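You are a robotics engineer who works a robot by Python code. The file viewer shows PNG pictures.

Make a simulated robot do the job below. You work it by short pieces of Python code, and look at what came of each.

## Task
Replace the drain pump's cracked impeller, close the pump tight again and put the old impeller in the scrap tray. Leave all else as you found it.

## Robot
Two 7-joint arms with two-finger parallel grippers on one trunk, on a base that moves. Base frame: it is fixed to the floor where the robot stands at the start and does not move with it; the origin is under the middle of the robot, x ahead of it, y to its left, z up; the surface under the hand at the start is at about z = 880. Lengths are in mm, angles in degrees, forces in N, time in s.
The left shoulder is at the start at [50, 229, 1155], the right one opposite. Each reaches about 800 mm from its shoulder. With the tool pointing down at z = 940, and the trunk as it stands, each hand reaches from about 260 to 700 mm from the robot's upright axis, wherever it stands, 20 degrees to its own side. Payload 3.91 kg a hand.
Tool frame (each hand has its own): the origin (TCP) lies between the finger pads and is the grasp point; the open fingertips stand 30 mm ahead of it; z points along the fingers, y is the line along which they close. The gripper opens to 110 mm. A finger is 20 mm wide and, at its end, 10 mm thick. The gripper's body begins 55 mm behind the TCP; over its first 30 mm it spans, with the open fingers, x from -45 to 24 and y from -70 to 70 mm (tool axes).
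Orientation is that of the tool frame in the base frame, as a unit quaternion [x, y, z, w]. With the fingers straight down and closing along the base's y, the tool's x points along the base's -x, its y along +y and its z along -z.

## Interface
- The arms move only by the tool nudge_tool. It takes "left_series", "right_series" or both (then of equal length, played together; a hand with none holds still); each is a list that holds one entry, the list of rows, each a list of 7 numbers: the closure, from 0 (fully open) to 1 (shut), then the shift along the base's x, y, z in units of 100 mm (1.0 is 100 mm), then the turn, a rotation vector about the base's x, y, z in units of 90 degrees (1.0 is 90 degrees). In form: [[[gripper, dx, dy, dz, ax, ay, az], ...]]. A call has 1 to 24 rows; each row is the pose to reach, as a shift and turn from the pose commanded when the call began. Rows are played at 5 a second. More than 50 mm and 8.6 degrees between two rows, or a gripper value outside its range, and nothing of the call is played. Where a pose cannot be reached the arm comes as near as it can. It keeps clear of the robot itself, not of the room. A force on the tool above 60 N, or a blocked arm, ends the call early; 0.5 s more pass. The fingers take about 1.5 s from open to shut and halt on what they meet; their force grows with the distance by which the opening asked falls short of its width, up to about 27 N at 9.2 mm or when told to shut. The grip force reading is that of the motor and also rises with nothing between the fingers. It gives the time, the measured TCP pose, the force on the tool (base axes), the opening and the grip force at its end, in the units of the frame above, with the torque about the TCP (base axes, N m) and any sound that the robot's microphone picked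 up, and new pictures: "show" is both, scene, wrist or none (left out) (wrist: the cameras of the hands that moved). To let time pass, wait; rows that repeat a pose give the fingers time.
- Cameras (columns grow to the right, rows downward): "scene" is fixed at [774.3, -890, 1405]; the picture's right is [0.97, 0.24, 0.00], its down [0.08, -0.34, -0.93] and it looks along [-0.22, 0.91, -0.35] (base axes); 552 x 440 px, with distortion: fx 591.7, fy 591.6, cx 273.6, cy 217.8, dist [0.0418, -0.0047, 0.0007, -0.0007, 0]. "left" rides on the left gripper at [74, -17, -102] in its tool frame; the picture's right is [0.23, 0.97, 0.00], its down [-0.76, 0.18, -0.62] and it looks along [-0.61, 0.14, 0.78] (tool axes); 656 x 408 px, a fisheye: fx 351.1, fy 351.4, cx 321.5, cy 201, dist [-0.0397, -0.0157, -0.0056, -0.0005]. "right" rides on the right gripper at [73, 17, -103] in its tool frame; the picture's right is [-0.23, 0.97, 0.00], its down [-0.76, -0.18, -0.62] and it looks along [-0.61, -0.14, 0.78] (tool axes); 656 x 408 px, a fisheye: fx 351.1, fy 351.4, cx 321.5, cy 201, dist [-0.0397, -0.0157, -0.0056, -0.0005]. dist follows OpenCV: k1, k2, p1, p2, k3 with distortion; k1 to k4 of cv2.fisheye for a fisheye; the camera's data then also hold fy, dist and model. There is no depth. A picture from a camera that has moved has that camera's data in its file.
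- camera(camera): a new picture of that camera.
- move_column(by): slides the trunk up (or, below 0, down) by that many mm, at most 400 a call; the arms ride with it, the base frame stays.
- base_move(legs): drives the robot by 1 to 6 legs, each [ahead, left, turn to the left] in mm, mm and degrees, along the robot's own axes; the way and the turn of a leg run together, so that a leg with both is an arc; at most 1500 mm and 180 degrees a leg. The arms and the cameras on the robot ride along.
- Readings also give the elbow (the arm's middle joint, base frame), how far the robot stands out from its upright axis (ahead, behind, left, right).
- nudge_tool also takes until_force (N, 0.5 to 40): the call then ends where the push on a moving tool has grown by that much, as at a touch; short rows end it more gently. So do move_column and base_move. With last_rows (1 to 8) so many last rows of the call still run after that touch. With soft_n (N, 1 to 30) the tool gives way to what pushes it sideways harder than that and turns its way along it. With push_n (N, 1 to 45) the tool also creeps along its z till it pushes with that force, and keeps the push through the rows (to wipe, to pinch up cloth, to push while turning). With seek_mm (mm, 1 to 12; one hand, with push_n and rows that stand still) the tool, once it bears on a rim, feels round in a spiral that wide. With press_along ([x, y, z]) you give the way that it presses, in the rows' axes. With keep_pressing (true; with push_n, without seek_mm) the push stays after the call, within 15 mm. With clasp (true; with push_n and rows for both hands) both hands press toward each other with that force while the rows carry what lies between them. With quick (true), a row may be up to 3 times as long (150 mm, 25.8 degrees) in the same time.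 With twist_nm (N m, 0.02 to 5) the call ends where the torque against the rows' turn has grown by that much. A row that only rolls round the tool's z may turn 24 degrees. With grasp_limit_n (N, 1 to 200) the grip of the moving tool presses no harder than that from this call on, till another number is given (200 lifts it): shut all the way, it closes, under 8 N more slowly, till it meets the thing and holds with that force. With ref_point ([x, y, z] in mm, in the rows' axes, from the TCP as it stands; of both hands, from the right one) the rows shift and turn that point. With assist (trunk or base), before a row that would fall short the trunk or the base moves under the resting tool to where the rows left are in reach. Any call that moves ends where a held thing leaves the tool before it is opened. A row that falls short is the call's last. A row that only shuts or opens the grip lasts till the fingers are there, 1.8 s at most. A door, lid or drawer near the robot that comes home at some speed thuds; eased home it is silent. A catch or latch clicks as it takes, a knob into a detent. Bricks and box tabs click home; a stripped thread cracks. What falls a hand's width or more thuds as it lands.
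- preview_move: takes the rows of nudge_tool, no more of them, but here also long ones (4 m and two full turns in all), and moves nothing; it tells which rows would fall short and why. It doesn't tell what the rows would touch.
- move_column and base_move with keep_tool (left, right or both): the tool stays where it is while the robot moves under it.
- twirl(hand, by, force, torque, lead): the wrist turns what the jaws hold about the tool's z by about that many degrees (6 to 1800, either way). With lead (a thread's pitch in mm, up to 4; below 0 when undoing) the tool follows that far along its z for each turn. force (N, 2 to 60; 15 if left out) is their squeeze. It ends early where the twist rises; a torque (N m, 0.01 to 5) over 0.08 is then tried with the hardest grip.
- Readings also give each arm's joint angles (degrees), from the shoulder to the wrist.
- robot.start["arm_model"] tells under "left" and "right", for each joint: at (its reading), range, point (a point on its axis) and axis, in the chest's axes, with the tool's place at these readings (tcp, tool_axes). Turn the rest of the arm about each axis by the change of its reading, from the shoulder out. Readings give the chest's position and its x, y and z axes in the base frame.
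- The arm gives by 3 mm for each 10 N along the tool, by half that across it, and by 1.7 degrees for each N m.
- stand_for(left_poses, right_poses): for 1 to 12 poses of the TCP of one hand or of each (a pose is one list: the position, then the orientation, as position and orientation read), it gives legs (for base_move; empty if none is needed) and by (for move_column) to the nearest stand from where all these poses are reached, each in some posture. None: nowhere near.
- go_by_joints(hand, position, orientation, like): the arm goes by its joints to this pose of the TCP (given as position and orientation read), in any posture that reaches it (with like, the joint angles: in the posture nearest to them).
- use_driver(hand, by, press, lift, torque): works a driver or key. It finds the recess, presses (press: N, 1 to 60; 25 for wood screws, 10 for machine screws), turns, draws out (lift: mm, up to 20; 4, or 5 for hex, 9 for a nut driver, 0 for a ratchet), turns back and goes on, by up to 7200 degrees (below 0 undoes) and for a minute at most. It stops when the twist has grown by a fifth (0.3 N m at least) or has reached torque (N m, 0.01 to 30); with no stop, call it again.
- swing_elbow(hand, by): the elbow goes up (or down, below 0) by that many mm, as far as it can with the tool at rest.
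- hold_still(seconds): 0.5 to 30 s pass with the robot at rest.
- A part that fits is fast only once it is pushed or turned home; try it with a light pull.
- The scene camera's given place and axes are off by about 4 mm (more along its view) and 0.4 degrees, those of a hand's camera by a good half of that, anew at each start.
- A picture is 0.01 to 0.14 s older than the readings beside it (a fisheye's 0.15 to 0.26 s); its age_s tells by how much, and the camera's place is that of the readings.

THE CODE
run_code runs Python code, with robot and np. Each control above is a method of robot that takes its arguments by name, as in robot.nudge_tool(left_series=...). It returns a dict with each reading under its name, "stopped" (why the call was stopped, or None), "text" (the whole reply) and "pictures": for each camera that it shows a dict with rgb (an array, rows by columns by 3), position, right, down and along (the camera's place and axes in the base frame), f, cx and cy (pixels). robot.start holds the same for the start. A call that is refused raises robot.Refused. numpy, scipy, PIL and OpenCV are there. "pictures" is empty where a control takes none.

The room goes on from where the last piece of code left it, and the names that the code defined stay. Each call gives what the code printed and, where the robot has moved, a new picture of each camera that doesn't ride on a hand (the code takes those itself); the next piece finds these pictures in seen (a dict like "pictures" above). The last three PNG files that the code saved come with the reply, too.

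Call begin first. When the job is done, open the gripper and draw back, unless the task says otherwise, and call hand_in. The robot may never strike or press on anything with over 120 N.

Request:
begin()

```text
The code runs in /workdir/runs/start0.
time: 0.0
left_position: [381.0, 294.6, 1153.1]
left_orientation: [0.0, 1.0, 0.0, 0.0]
left_wrist_force: [0.1, 0.3, -0.5]
left_ft_torque: [-0.01, -0.01, 0.0]
left_opening: 110.1
left_grasp_force: 0.0
left_joint angles: [-19.0, 128.8, 36.0, 109.2, -52.0, 88.0, -142.8]
left_elbow: [132.2, 462.7, 1340.2]
right_position: [405.7, -88.7, 1182.6]
right_orientation: [0.0, 1.0, 0.0, 0.0]
right_wrist_force: [-0.2, -0.2, 0.4]
right_ft_torque: [-0.02, -0.01, 0.0]
right_opening: 110.1
right_grasp_force: 0.0
right_joint angles: [105.7, 25.5, -69.3, 95.1, -71.7, 115.2, -103.6]
right_elbow: [322.4, -345.4, 1242.5]
trunk travel left (down, up): [-375.0, 128.0]
robot x, y, heading: [-0.3, -2.5, 0.0]
stands out: [452.0, 295.0, 538.0, 413.0]
chest position: [0.3, -0.3, 1156.7]
chest axes: [[1.0, 0.0, 0.0], [0.0, 1.0, 0.0], [0.0, 0.0, 1.0]]
at 0 s; pictures: scene
```

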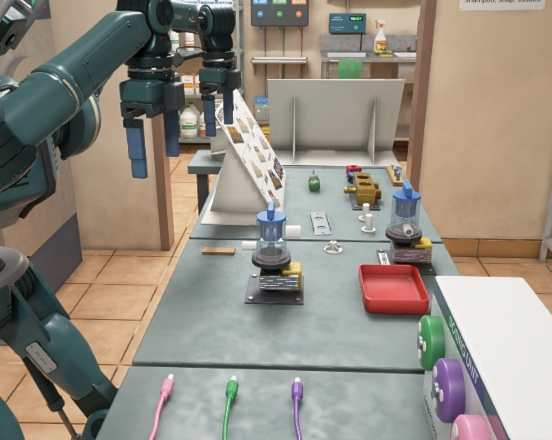

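```python
from PIL import Image
import cv2
print(robot.start.keys())
def save(p,name,s=2,crop=None):
    im=Image.fromarray(p['rgb'])
    if crop: im=im.crop(crop)
    im=im.resize((int(im.width*s),int(im.height*s)),Image.LANCZOS); im.save(name)
P={}
for c in ['scene','left','right']:
    r=robot.camera(camera=c); P[c]=r['pictures'][c]
    print({k:v for k,v in P[c].items() if k!='rgb'})
save(P['scene'],'s.png',4,(180,140,460,330)); save(P['left'],'l.png'); save(P['right'],'r.png')
print(robot.start['arm_model'])
```

```text
dict_keys(['stopped', 'text', 'time', 'left_position', 'left_orientation', 'left_wrist_force', 'left_ft_torque', 'left_opening', 'left_grasp_force', 'left_joint angles', 'left_elbow', 'right_position', 'right_orientation', 'right_wrist_force', 'right_ft_torque', 'right_opening', 'right_grasp_force', 'right_joint angles', 'right_elbow', 'trunk travel left (down, up)', 'robot x, y, heading', 'stands out', 'chest position', 'chest axes', 'pictures', 'arm_model'])
{'position': array([ 774.3, -890. , 1405. ]), 'right': array([0.9719, 0.2354, 0.    ]), 'down': array([ 0.0835, -0.345 , -0.9349]), 'along': array([-0.22  ,  0.9086, -0.355 ]), 'f': 591.7, 'cx': 273.6, 'cy': 217.8, 'fy': 591.6, 'dist': array([ 0.0418, -0.0047,  0.0007, -0.0007,  0.    ]), 'model': 'radial', 'age_s': 0.055}
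{'position': array([ 305.7,  277. , 1256.8]), 'right': array([-2.269e-01,  9.739e-01, -9.000e-04]), 'down': array([0.761 , 0.1779, 0.624 ]), 'along': array([ 0.6078,  0.1408, -0.7815]), 'f': 351.1, 'cx': 321.5, 'cy': 201.0, 'fy': 351.4, 'dist': array([-0.0397, -0.0157, -0.0056, -0.0005]), 'model': 'fisheye', 'age_s': 0.227}
{'position': array([ 331.5,  -71.5, 1284.9]), 'right': array([ 2.281e-01,  9.736e-01, -1.000e-04]), 'down': array([ 0.7609, -0.1783,  0.624 ]), 'along': array([ 0.6075, -0.1424, -0.7815]), 'f': 351.1, 'cx': 321.5, 'cy': 201.0, 'fy': 351.4, 'dist': array([-0.0397, -0.0157, -0.0056, -0.0005]), 'model': 'fisheye', 'age_s': 0.228}
{'left': {'at': [-19.04, 128.82, 36.04, 109.2, -52.0, 88.01, -142.79], 'range': [[-66.0, 170.0], [-23.0, 147.0], [-147.0, 147.0], [2.0, 144.0], [-164.0, 164.0], [-115.0, 115.0], [-172.0, 172.0]], 'point': [[50.0, 164.6, 0.0], [50.0, 229.0, 0.0], [69.0, 301.5, 55.1], [131.7, 463.2, 187.1], [217.9, 417.4, 196.1], [380.3, 294.1, 189.0], [380.3, 294.1, 134.0]], 'axis': [[0.0, -1.0, 0.0], [0.9453, 0.0, -0.3262], [-0.2045, -0.7791, -0.5926], [0.3507, 0.5069, -0.7875], [-0.7958, 0.6045, 0.0347], [0.6049, 0.7963, 0.0001], [-0.0001, 0.0, 1.0]], 'slides': [False, False, False, False, False, False, False], 'tcp': [380.3, 294.1, -1.0], 'tool_axes': [[-1.0, 0.0001, -0.0001], [0.0001, 1.0, 0.0], [0.0001, 0.0, -1.0]]}, 'right': {'at': [105.72, 25.46, -69.33, 95.14, -71.75, 115.16, -103.59], 'range': [[-66.0, 170.0], [-23.0, 147.0], [-147.0, 147.0], [2.0, 144.0], [-164.0, 164.0], [-115.0, 115.0], [-172.0, 172.0]], 'point': [[50.0, -164.6, 0.0], [50.0, -229.0, 0.0], [130.8, -269.0, 22.7], [325.3, -345.4, 84.8], [363.5, -268.0, 131.3], [406.9, -88.5, 218.0], [406.9, -88.5, 163.0]], 'axis': [[0.0, -1.0, 0.0], [0.2709, 0.0, -0.9626], [0.8691, -0.4299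, 0.2446], [-0.3995, -0.3187, 0.8596], [0.2126, 0.8799, 0.425], [-0.972, 0.235, -0.0002], [0.0002, -0.0002, -1.0]], 'slides': [False, False, False, False, False, False, False], 'tcp': [406.9, -88.5, 28.0], 'tool_axes': [[-1.0, 0.0, -0.0002], [0.0, 1.0, -0.0002], [0.0002, -0.0002, -1.0]]}}
at 0 s; pictures: s.png, l.png, r.png
```

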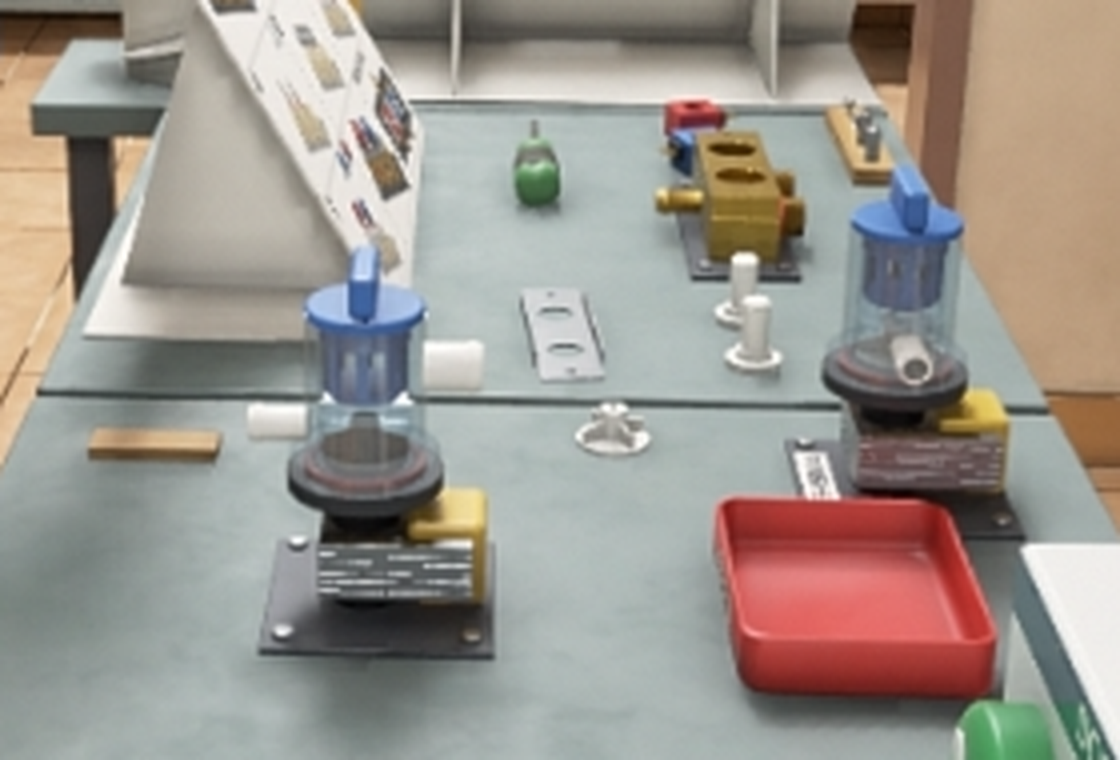

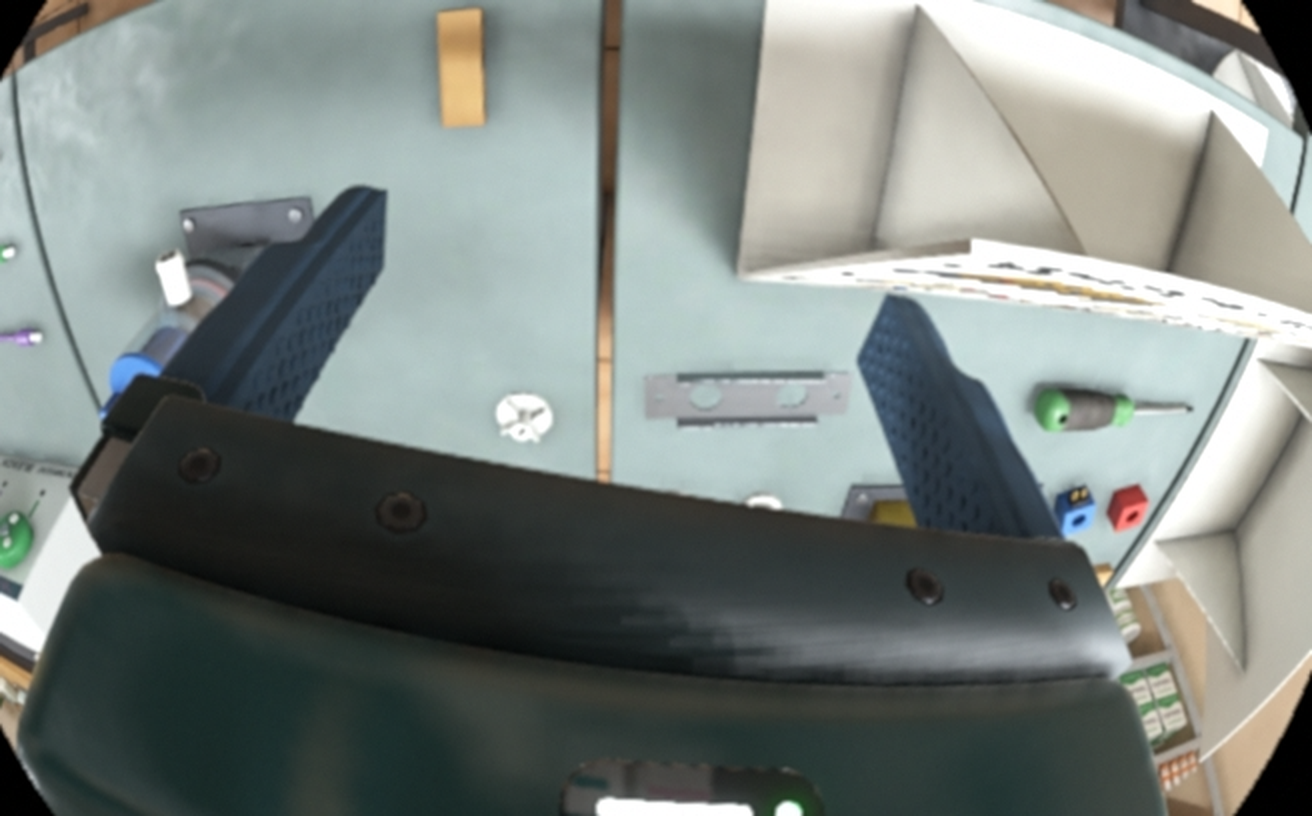

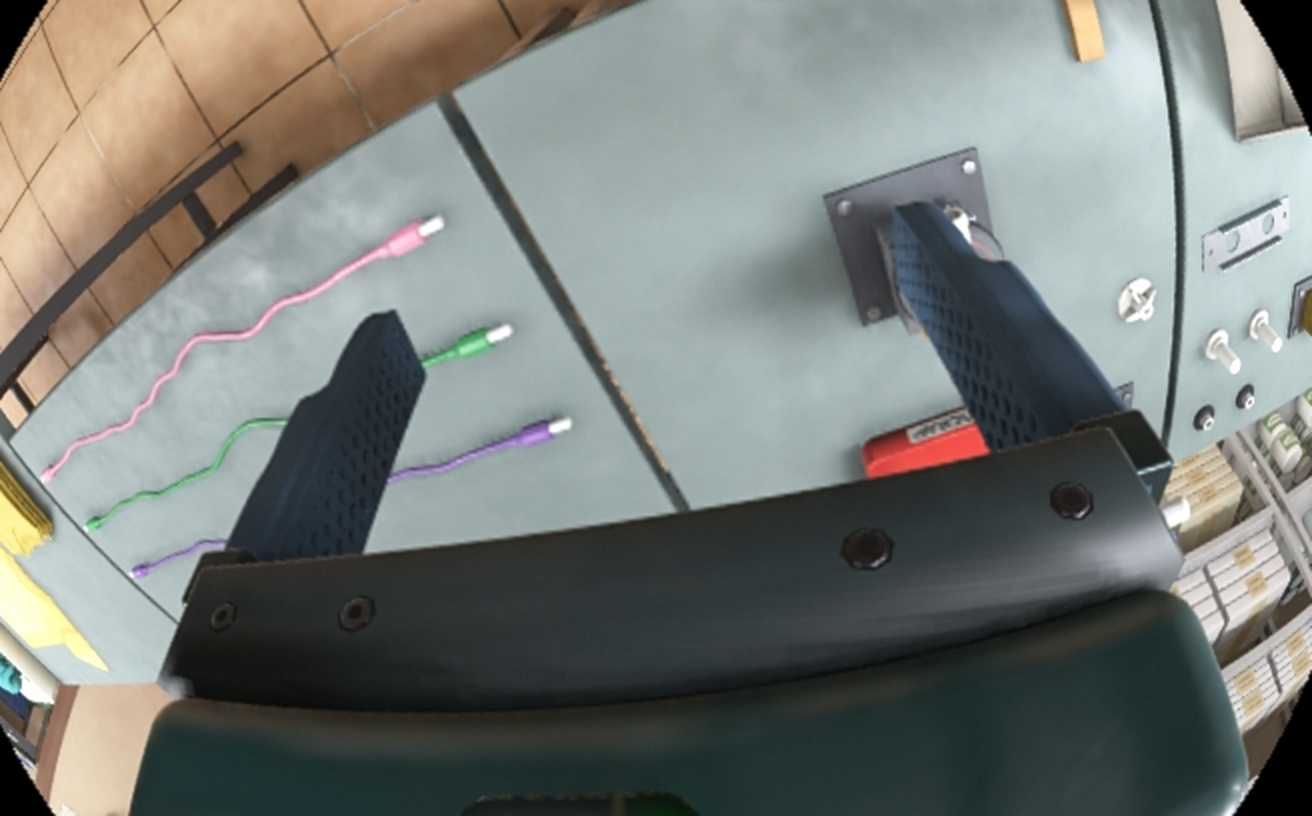

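```python
from scipy.spatial.transform import Rotation as Rot, Slerp
def Kd(p):
    return np.array([[p['f'],0,p['cx']],[0,p['fy'],p['cy']],[0,0,1.]]), np.array(p['dist'],float)
def ray(p,u,v):
    K,d=Kd(p); pt=np.array([[[u,v]]],float)
    n=cv2.fisheye.undistortPoints(pt,K,d) if p['model']=='fisheye' else cv2.undistortPoints(pt,K,d)
    x,y=n[0,0]; r=x*np.array(p['right'])+y*np.array(p['down'])+np.array(p['along'])
    return r/np.linalg.norm(r)
def onz(p,u,v,z):
    r=ray(p,u,v); o=np.array(p['position']); return o+r*(z-o[2])/r[2]
def proj(p,X):
    X=np.atleast_2d(np.array(X,float))-p['position']
    C=np.stack([X@p['right'],X@p['down'],X@p['along']],1)
    K,d=Kd(p)
    if p['model']=='fisheye': o,_=cv2.fisheye.projectPoints(C[None],np.zeros(3),np.zeros(3),K,d)
    else: o,_=cv2.projectPoints(C,np.zeros(3),np.zeros(3),K,d)
    return o.reshape(-1,2)
def tri(obs):
    A=np.zeros((3,3));b=np.zeros(3)
    for p,u,v in obs:
        r=ray(p,u,v);M=np.eye(3)-np.outer(r,r);A+=M;b+=M@p['position']
    X=np.linalg.solve(A,b)
    return X,[float(np.round(np.linalg.norm(np.cross(X-p['position'],ray(p,u,v))),2)) for p,u,v in obs]
np.set_printoptions(precision=2,suppress=True)
S=P['scene']
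def sc(u,v): return (180+(u+.5)/4-.5,140+(v+.5)/4-.5)
print('imp',tri([(S,*sc(613,435)),(P['left'],262,208),(P['right'],568,150)]))
print('screw',tri([(S,*sc(298,541)),(P['left'],147,107.5),(P['right'],484,83)]))
print('screw',tri([(S,*sc(283,631)),(P['left'],94,112),(P['right'],422,104)]))
for n,(u,v) in dict(tray1=(750,690),tray2=(990,690),woodL=(90,455),woodR=(220,458),p2=(1020,535),p1a=(260,655),p1b=(495,657)).items(): print(n,onz(S,*sc(u,v),880))
print('cap',tri([(S,*sc(365,305)),(P['left'],70,190)]))
```

```text
imp (array([624.38, 264.4 , 891.74]), [3.76, 3.76, 4.22])
screw (array([496.18, 100.53, 894.6 ]), [2.04, 2.57, 3.09])
screw (array([512.92,  14.13, 893.89]), [1.57, 2.85, 2.95])
tray1 [718.66  38.5  880.  ]
tray2 [820.78  63.83 880.  ]
woodL [350.04 207.47 880.  ]
woodR [419.28 220.09 880.  ]
p2 [835.44 225.49 880.  ]
p1a [500.63  17.68 880.  ]
p1b [604.24  40.84 880.  ]
cap (array([ 532.45,   66.72, 1031.03]), [5.74, 5.74])
at 0 s; pictures: none, as the robot has not moved
```

```python
ST={'r':robot.start}
CMD={h:[np.array(robot.start[h+'_position'],float),Rot.from_quat(robot.start[h+'_orientation'])] for h in ['left','right']}
G={'left':0.,'right':0.}
DOWN=Rot.from_quat([0,1,0,0])
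def Rz(a): return Rot.from_euler('z',a,degrees=True)
def Ry(a): return Rot.from_euler('y',a,degrees=True)
def Rx(a): return Rot.from_euler('x',a,degrees=True)
def pos(h): return np.array(ST['r'][h+'_position'],float)
def ori(h): return Rot.from_quat(ST['r'][h+'_orientation'])
def rep(r,h):
    o=Rot.from_quat(r[h+'_orientation']); e=(o*DOWN.inv()).as_euler('zyx',degrees=True)
    extra=[l for l in r['text'].split('\n') if not any(l.startswith(k) for k in ['time','left_','right_','trunk','robot x','stands','chest'])]
    print(h,'t',r['time'],'p',np.array(r[h+'_position']),'zyx',e,'F',r[h+'_wrist_force'],'T',r[h+'_ft_torque'],'open',r[h+'_opening'],'gf',r[h+'_grasp_force'],'stop',r['stopped'],extra)
def rows_to(h,p=None,R=None,g=None,step=40,astep=8,hold=0,n=None):
    p0,R0=pos(h),ori(h)
    p=p0 if p is None else np.array(p,float); R=R0 if R is None else R
    g=G[h] if g is None else g
    d=p-p0; rv=(R*R0.inv()).as_rotvec(degrees=True)
    if n is None: n=max(1,int(np.ceil(np.linalg.norm(d)/step)),int(np.ceil(np.linalg.norm(rv)/astep)))
    rows=[[g,*(d*(i+1)/n/100),*(rv*(i+1)/n/90)] for i in range(n)]
    rows+= [rows[-1]]*hold
    return [[float(x) for x in r] for r in rows]
def nudge(h,rows,quiet=False,**kw):
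    r=robot.nudge_tool(**{h+'_series':[rows]},**kw); ST['r']=r; G[h]=rows[-1][0]
    if not quiet: rep(r,h)
    return r
def mv(h,p=None,R=None,g=None,step=40,astep=8,hold=0,quiet=False,**kw):
    while True:
        rows=rows_to(h,p,R,g,step,astep,hold)
        if len(rows)<=24: return nudge(h,rows,quiet,**kw)
        r=nudge(h,rows[:20],True,**kw)
        if r['stopped']: rep(r,h); return r
def cam(c):
    return robot.camera(camera=c)['pictures'][c]
def savr(p,name,s=2,crop=None):
    im=Image.fromarray(p['rgb'])
    if crop: im=im.crop(crop)
    im=im.resize((int(im.width*s),int(im.height*s)),Image.LANCZOS).rotate(180); im.save(name)
r=mv('right',[520,70,1150],DOWN,hold=2)
print(r['text'])
A1=cam('right'); save(A1,'a.png')
```

```text
right t 1.8 p [ 521.6   68.4 1149.4] zyx [ 0.    0.   -0.11] F [0.3, -0.5, -0.6] T [-0.01, 0.0, -0.01] open 110.1 gf 0.1 stop None ["right joints allow a turn about the tool's z of: [310.0, -40.0]"]
time: 1.8
left_position: [381.0, 294.9, 1153.0]
left_orientation: [0.0, 1.0, 0.0, 0.0]
left_wrist_force: [1.4, -0.5, 1.1]
left_mean force: [0.25, 0.16, -0.16]
left_ft_torque: [-0.03, 0.02, 0.02]
left_opening: 110.1
left_grasp_force: 0.1
left_joint angles: [-19.0, 128.9, 36.1, 109.1, -51.9, 88.1, -142.8]
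left_elbow: [132.2, 462.7, 1340.2]
right_position: [521.6, 68.4, 1149.4]
right_orientation: [0.0, 1.0, -0.001, 0.0]
right_wrist_force: [0.3, -0.5, -0.6]
right_mean force: [0.6, 0.29, 0.03]
right_ft_torque: [-0.01, 0.0, -0.01]
right_opening: 110.1
right_grasp_force: 0.1
right_joint angles: [111.4, -10.9, -90.0, 40.0, -73.1, 103.4, -127.2]
right_elbow: [328.0, -153.8, 1264.7]
right joints allow a turn about the tool's z of: [310.0, -40.0]
trunk travel left (down, up): [-375.0, 128.0]
robot x, y, heading: [-0.3, -2.5, 0.0]
stands out: [568.0, 295.0, 538.0, 295.0]
chest position: [-0.5, 0.8, 1154.3]
chest axes: [[1.0, 0.0, 0.0], [0.0, 1.0, -0.0003], [0.0, 0.0003, 1.0]]
at 2 s; pictures: scene, a.png
```

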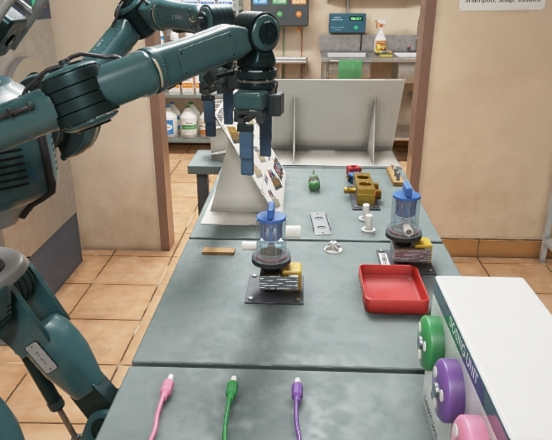

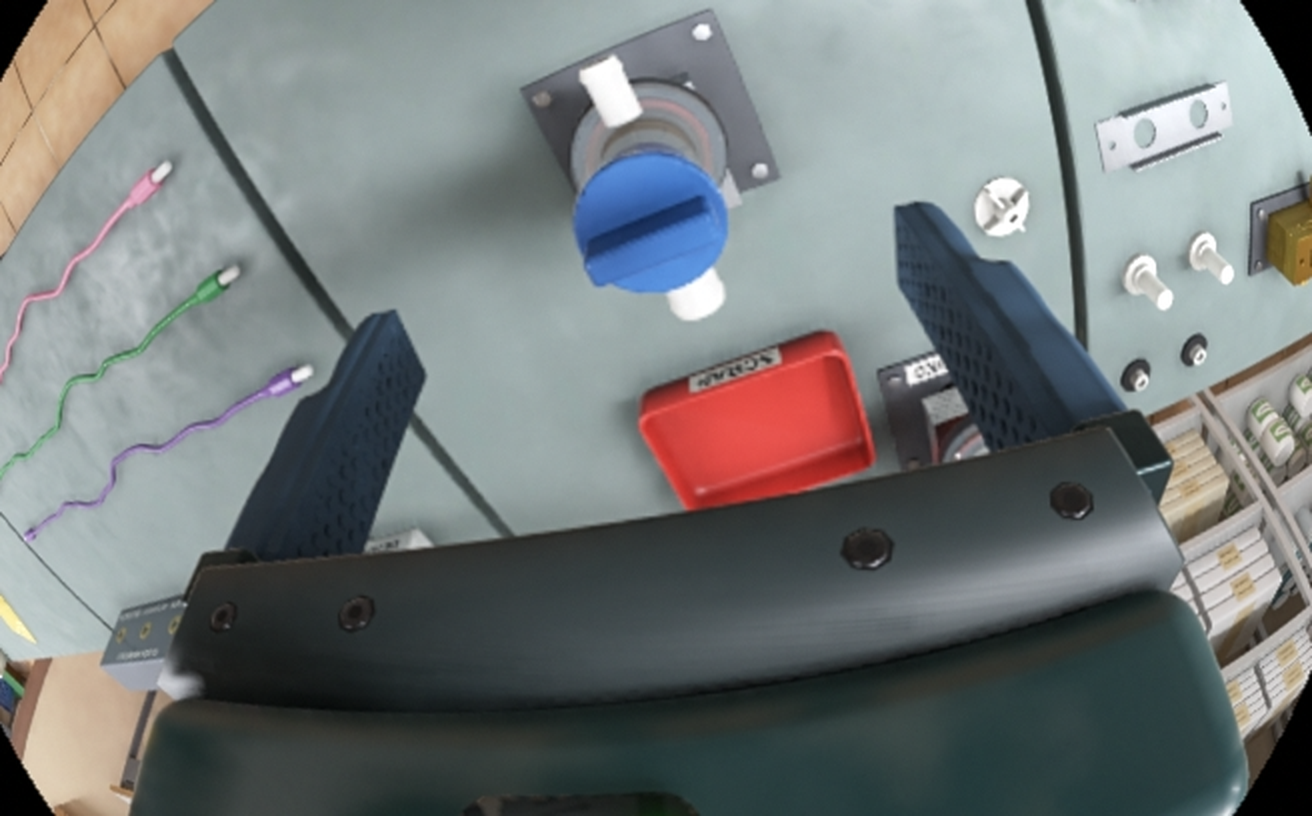

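```python
save(A1,'a.png',6,(240,0,410,170))
save(seen['scene'],'s.png',8,(235,190,315,310))
save(seen['scene'],'s2.png',8,(365,170,445,290))
```

```text
at 2 s; pictures: a.png, s.png, s2.png
```

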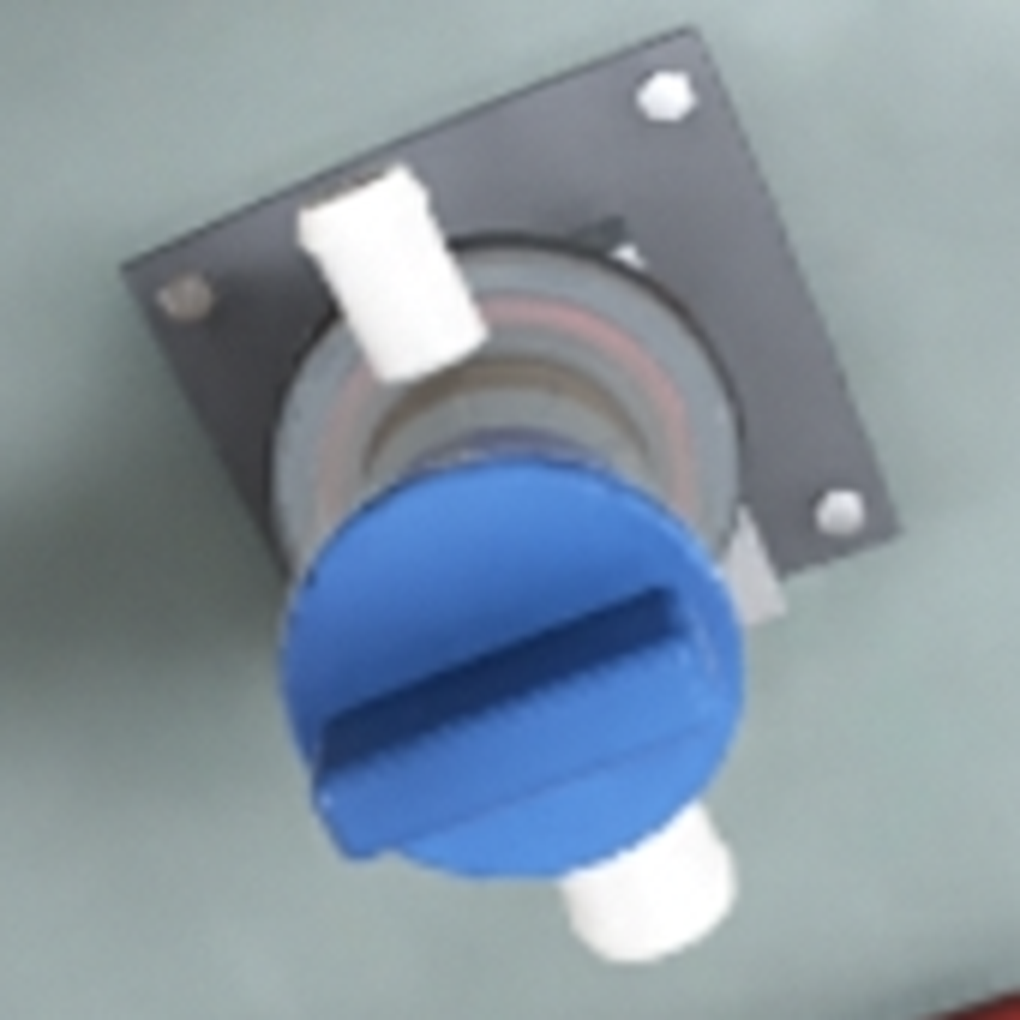

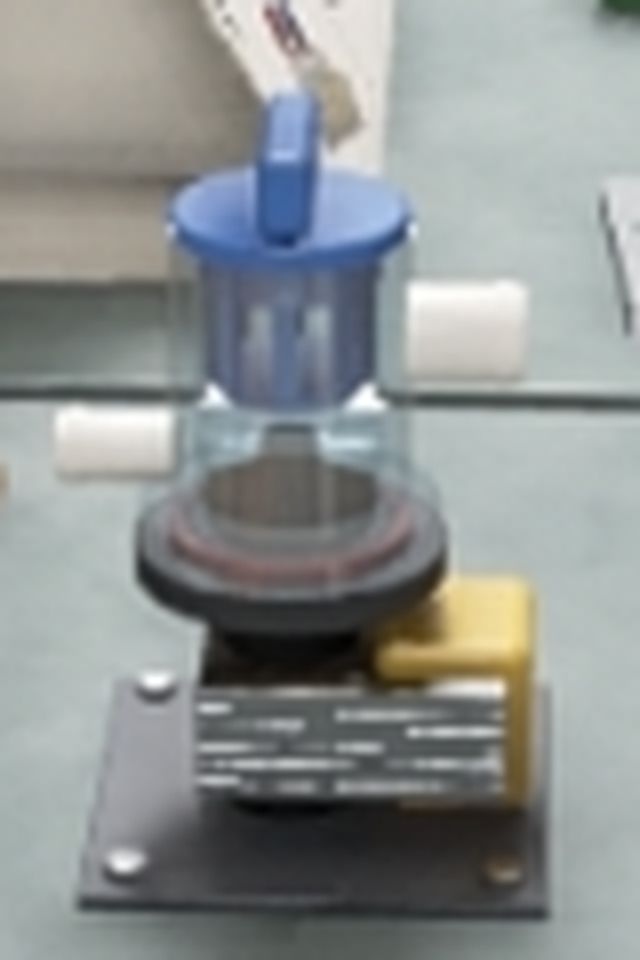

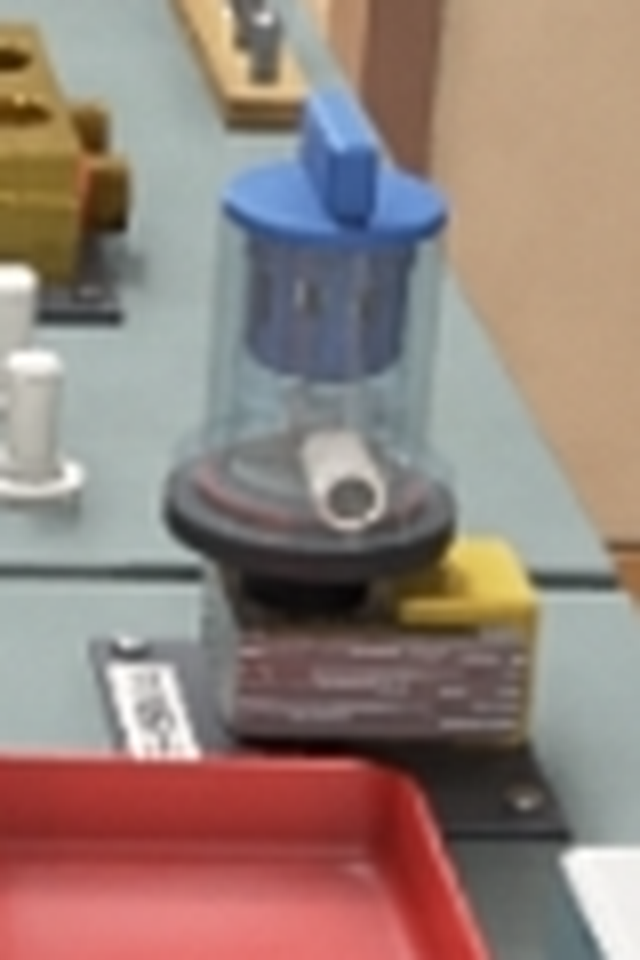

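```python
CO={'right':np.array([73,17,-103.]),'left':np.array([74,-17,-102.])}
def viewpose(h,campos,yaw,tilt):
    R=Rz(yaw)*Ry(-tilt)*DOWN
    return np.array(campos,float)-R.apply(CO[h]),R
def prev(h,p,R):
    rows=rows_to(h,p,R,n=12)
    r=robot.preview_move(**{h+'_series':[rows]}); print(r['text'])
for cp,yaw,t in [((470,-140,1060),75,50),((400,-90,1060),55,50),((330,30,1060),15,50)]:
    p,R=viewpose('right',cp,yaw,t); print(p); prev('right',p,R)
```

```text
[ 518.99  -22.86 1049.71]
right hand would fall short: row 10, 11, 12 (row 10: joint 7 at its end (1 is at the shoulder); short by 7.0 mm and 5.0 degrees; another posture of the arm reaches the last pose; with assist the robot looks for a place from which the rows are in reach)
[ 486.1     3.32 1049.71]
every row is in reach
[ 455.94   46.15 1049.71]
every row is in reach
at 2 s; pictures: scene
```

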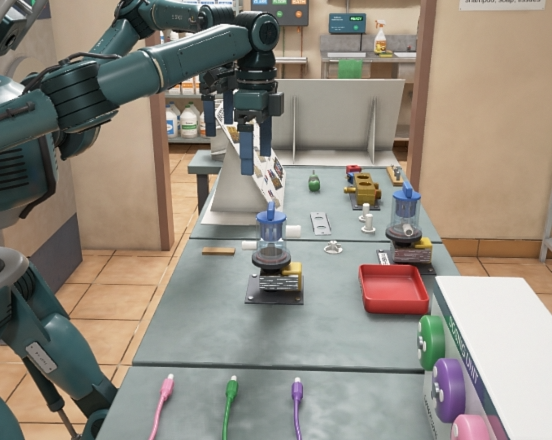

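```python
p,R=viewpose('right',(410,-90,1050),55,42)
print(p)
mv('right',[p[0],p[1],1150],R)
mv('right',p,R,hold=2,until_force=10)
A2=cam('right'); savr(A2,'a.png')
c=proj(A2,[545,72,970])[0]; print(c)
savr(A2,'b.png',4,(int(c[0]-130),max(0,int(c[1]-130)),int(c[0]+130),int(c[1]+130)))
```

```text
[ 494.57    1.14 1022.3 ]
right t 4.1 p [ 494.2    1.6 1151.6] zyx [ 62.72 -22.47  36.77] F [0.1, 0.4, 0.2] T [-0.03, 0.0, 0.01] open 110.1 gf 0.2 stop None ["right joints allow a turn about the tool's z of: [330.0, -10.0]"]
right t 9.8 p [ 495.5    4.3 1022.7] zyx [ 62.45 -22.52  36.01] F [-1.1, 0.2, 0.7] T [-0.04, 0.01, -0.02] open 110.1 gf 0.0 stop None ["right joints allow a turn about the tool's z of: [360.0, -20.0]"]
[328.03 134.63]
at 10 s; pictures: scene, a.png, b.png
```

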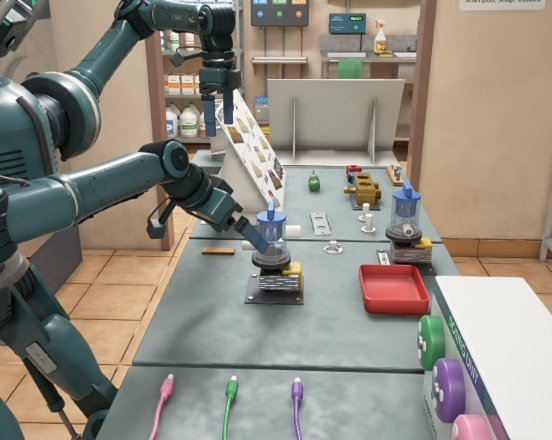

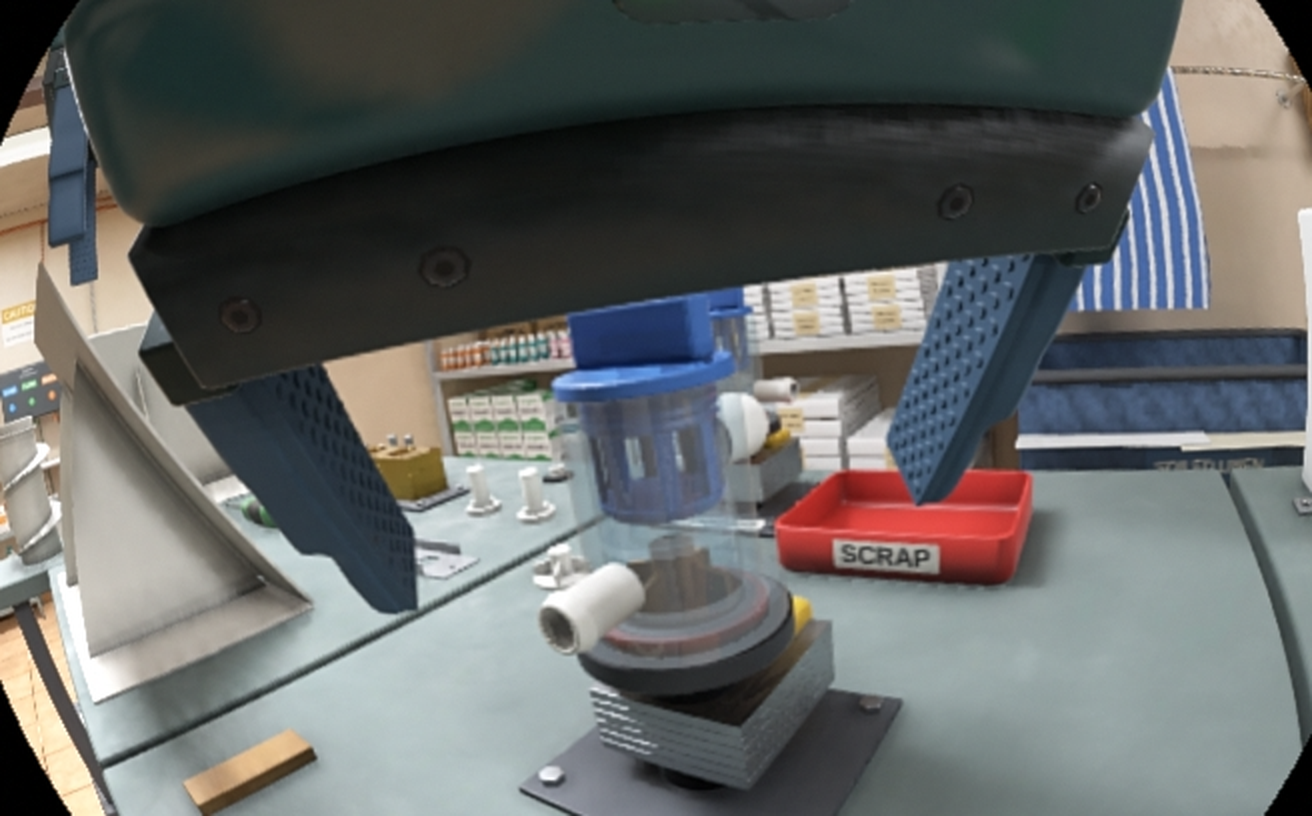

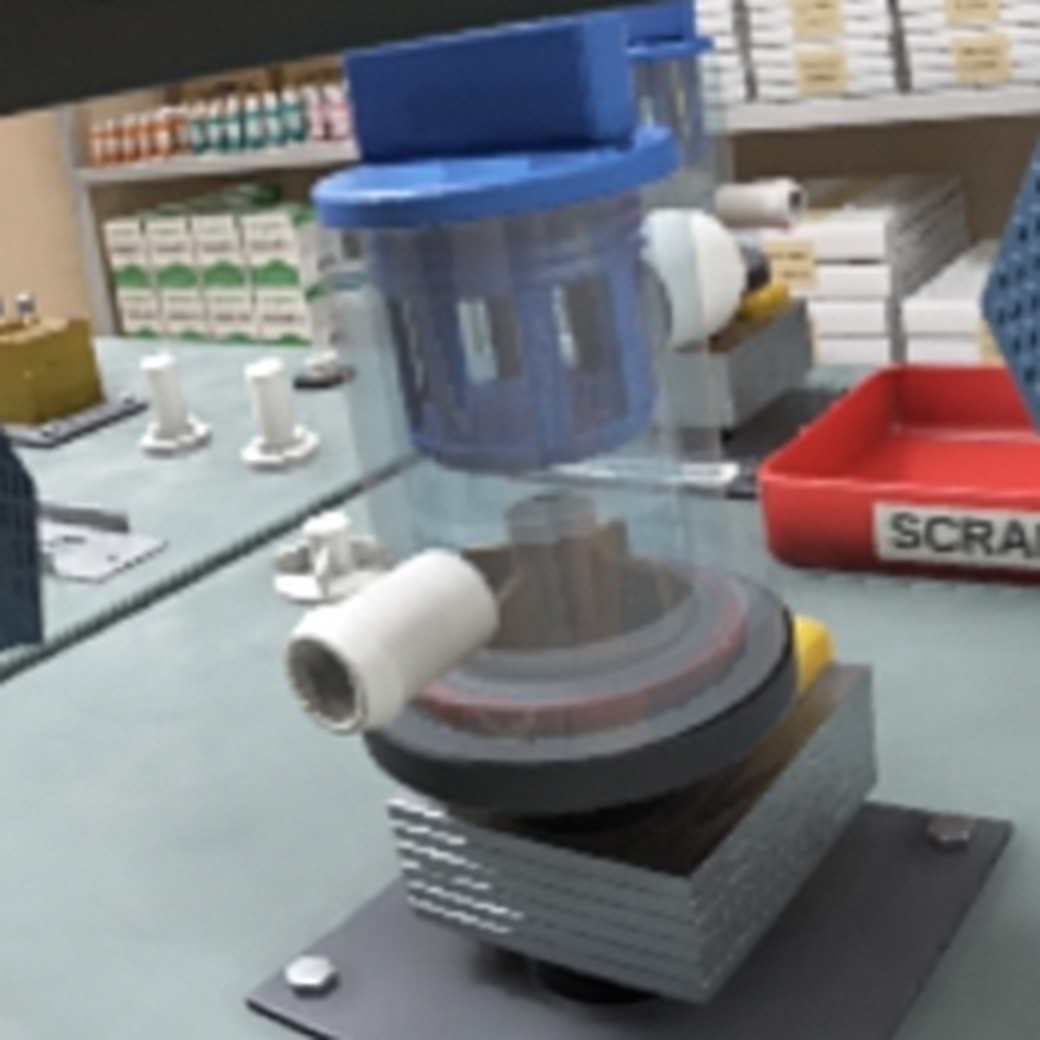

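```python
p0=pos('right'); mv('right',p0+[-30,-30,90],quiet=True)
p,R=viewpose('right',(350,90,1080),-5,35)
print(p)
mv('right',[p[0],p[1],1130],R)
mv('right',p,R,hold=2)
A3=cam('right'); savr(A3,'a.png')
c=proj(A3,[545,72,970])[0]; print(c)
savr(A3,'b.png',5,(int(c[0]-100),max(0,int(c[1]-100)),int(c[0]+100),int(c[1]+110)))
```

```text
[ 466.94   62.7  1037.5 ]
right t 12.8 p [ 466.8   64.  1131.7] zyx [ -6.13 -34.68  -3.48] F [-1.1, 0.5, 0.6] T [0.03, 0.01, -0.03] open 110.1 gf 0.0 stop None ["right joints allow a turn about the tool's z of: [270.0, -80.0]"]
right t 13.8 p [ 466.1   63.  1037.1] zyx [ -5.92 -34.81  -3.18] F [0.3, 0.8, 0.1] T [0.01, 0.01, -0.05] open 110.1 gf 0.0 stop None ["right joints allow a turn about the tool's z of: [270.0, -90.0]"]
[354.69 122.39]
at 14 s; pictures: scene, a.png, b.png
```

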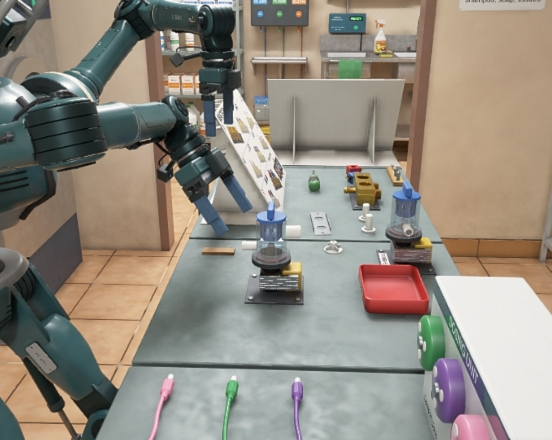

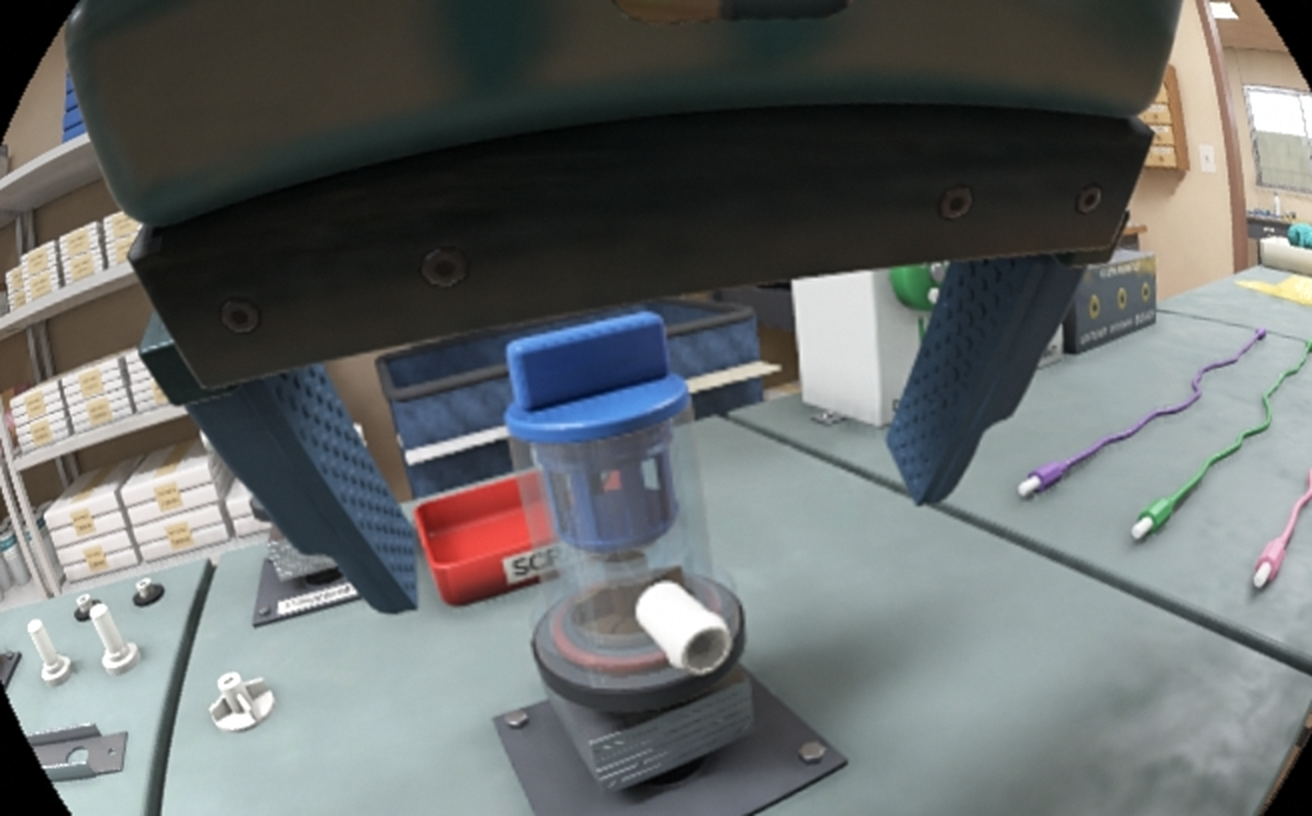

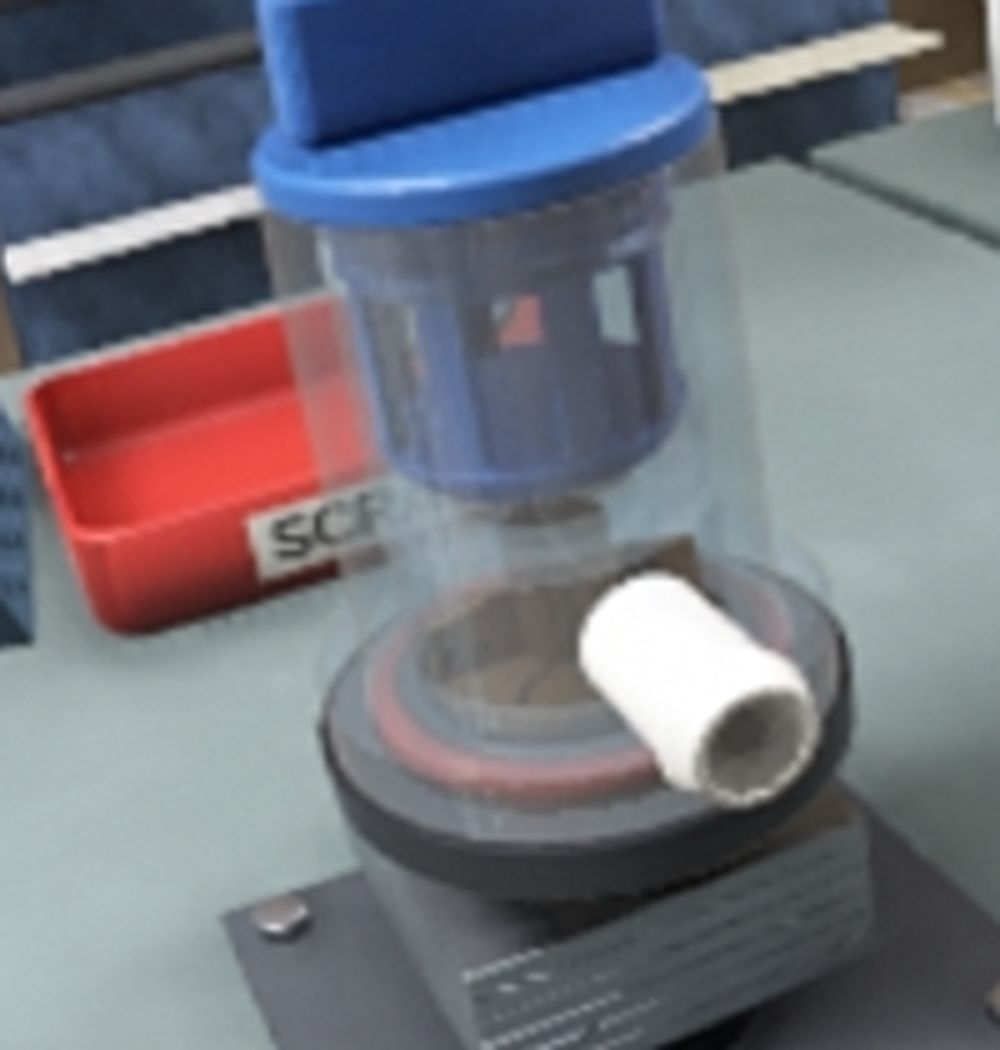

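```python
mv('right',[466,63,1140],quiet=True)
mv('right',[545,72,1130],DOWN,hold=2)
V=[]
for yaw in [12,-48,-108,-168]:
    R=Rz(yaw)*DOWN
    p=np.array([545,72,1130.])+Rz(yaw).apply([-25,0,0])
    mv('right',p,R,hold=3)
    V.append(cam('right'))
im=np.vstack([np.hstack([V[0]['rgb'],V[1]['rgb']]),np.hstack([V[2]['rgb'],V[3]['rgb']])])
Image.fromarray(im).save('a.png')
```

```text
right t 16.7 p [ 544.2   71.9 1129.6] zyx [-0.   -0.11 -0.11] F [-1.2, 0.0, -0.5] T [-0.04, 0.0, 0.0] open 110.1 gf 0.0 stop None ["right joints allow a turn about the tool's z of: [300.0, -30.0]"]
right t 17.8 p [ 520.9   67.4 1132.4] zyx [11.93 -0.46  0.05] F [0.2, 0.0, -0.1] T [-0.01, 0.01, 0.0] open 110.1 gf 0.0 stop None ["right joints allow a turn about the tool's z of: [310.0, -30.0]"]
right t 20.1 p [ 527.8   90.4 1130. ] zyx [-47.9   -0.15   0.06] F [-0.2, 0.4, 0.8] T [0.01, -0.03, 0.01] open 110.1 gf 0.1 stop None ["right joints allow a turn about the tool's z of: [250.0, -90.0]"]
right t 21.8 p [ 542.3   93.  1128.8] zyx [-85.38  -0.23   0.25] F [0.2, 0.4, 0.0] T [0.01, -0.01, -0.02] open 110.1 gf 0.1 stop None ['right hand out of reach, approached as far as the arm can: row 6 (row 6: joint 2 at its end (1 is at the shoulder); short by 6.0 mm and 8.0 degrees)', "right joints allow a turn about the tool's z of: [220.0, -120.0]"]
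right t 23.0 p [ 548.5   85.6 1130.4] zyx [-111.6    -0.54    0.23] F [0.2, -0.3, -0.7] T [0.01, 0.01, 0.0] open 110.1 gf 0.0 stop None ['right hand out of reach, approached as far as the arm can: row 4 (row 4: joint 2 at its end (1 is at the shoulder); short by 3.0 mm and 4.0 degrees)', "right joints allow a turn about the tool's z of: [200.0, -140.0]"]
at 23 s; pictures: scene, a.png
```

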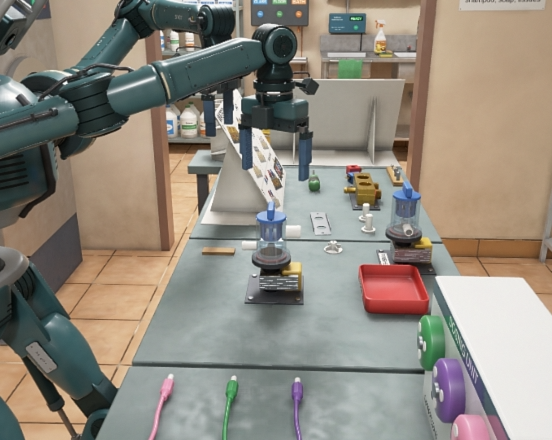

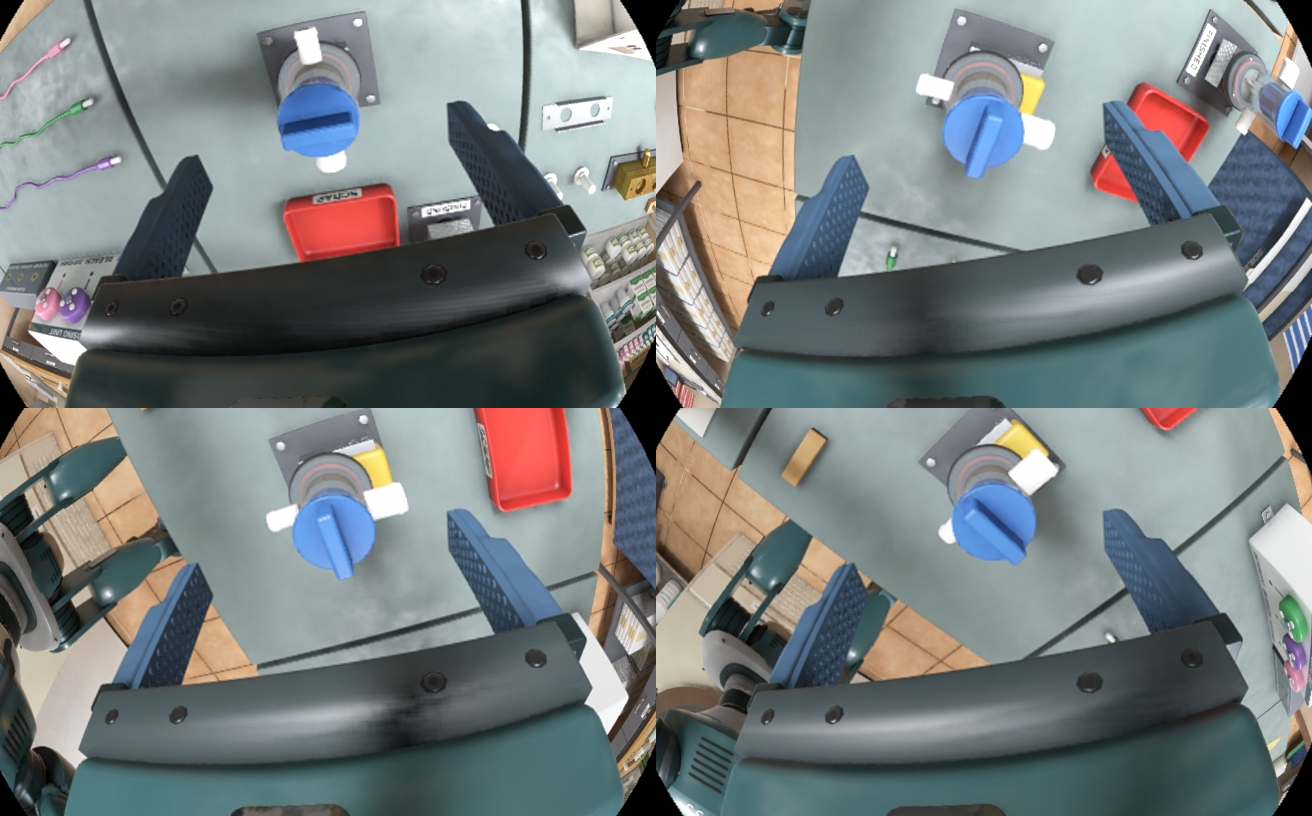

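```python
S=seen['scene']
for n,(u,v) in dict(e1=(131,365),e2=(188,239),postbase=(201,223),postbase2=(284,224)).items(): print(n,onz(S,u,v,882))
print(onz(V[1],796-656,195,882),onz(V[2],256,665-408,882),onz(V[1],812-656,10,882))
print('poster top',tri([(S,238,91),(P['left'],486,121)]), tri([(S,215,112),(P['left'],486,121)]))
print('poster foot',tri([(S,284,224),(P['left'],371,136)]))
q=[0,1,0,0]
print(robot.stand_for(left_poses=[[545,72,980,*q],[620,262,900,*q],[760,100,920,*q]],right_poses=[[545,72,1005,*q],[545,72,1080,*q]])['text'])
save(S,'s.png',3,(0,0,330,440))
```

```text
e1 [ 388.73 -205.87  882.  ]
e2 [293.06 270.91 882.  ]
postbase [287.   372.45 882.  ]
postbase2 [484.64 413.38 882.  ]
[ 396.81 -199.2   882.  ] [ 398.79 -196.33  882.  ] [350.67  53.57 882.  ]
poster top (array([ 362.84,  344.17, 1188.35]), [36.83, 36.83]) (array([ 340.04,  342.99, 1158.13]), [3.59, 3.59])
poster foot (array([486.87, 380.37, 891.57]), [5.82, 5.82])
legs: None
by: None
at 23 s; pictures: scene, s.png
```

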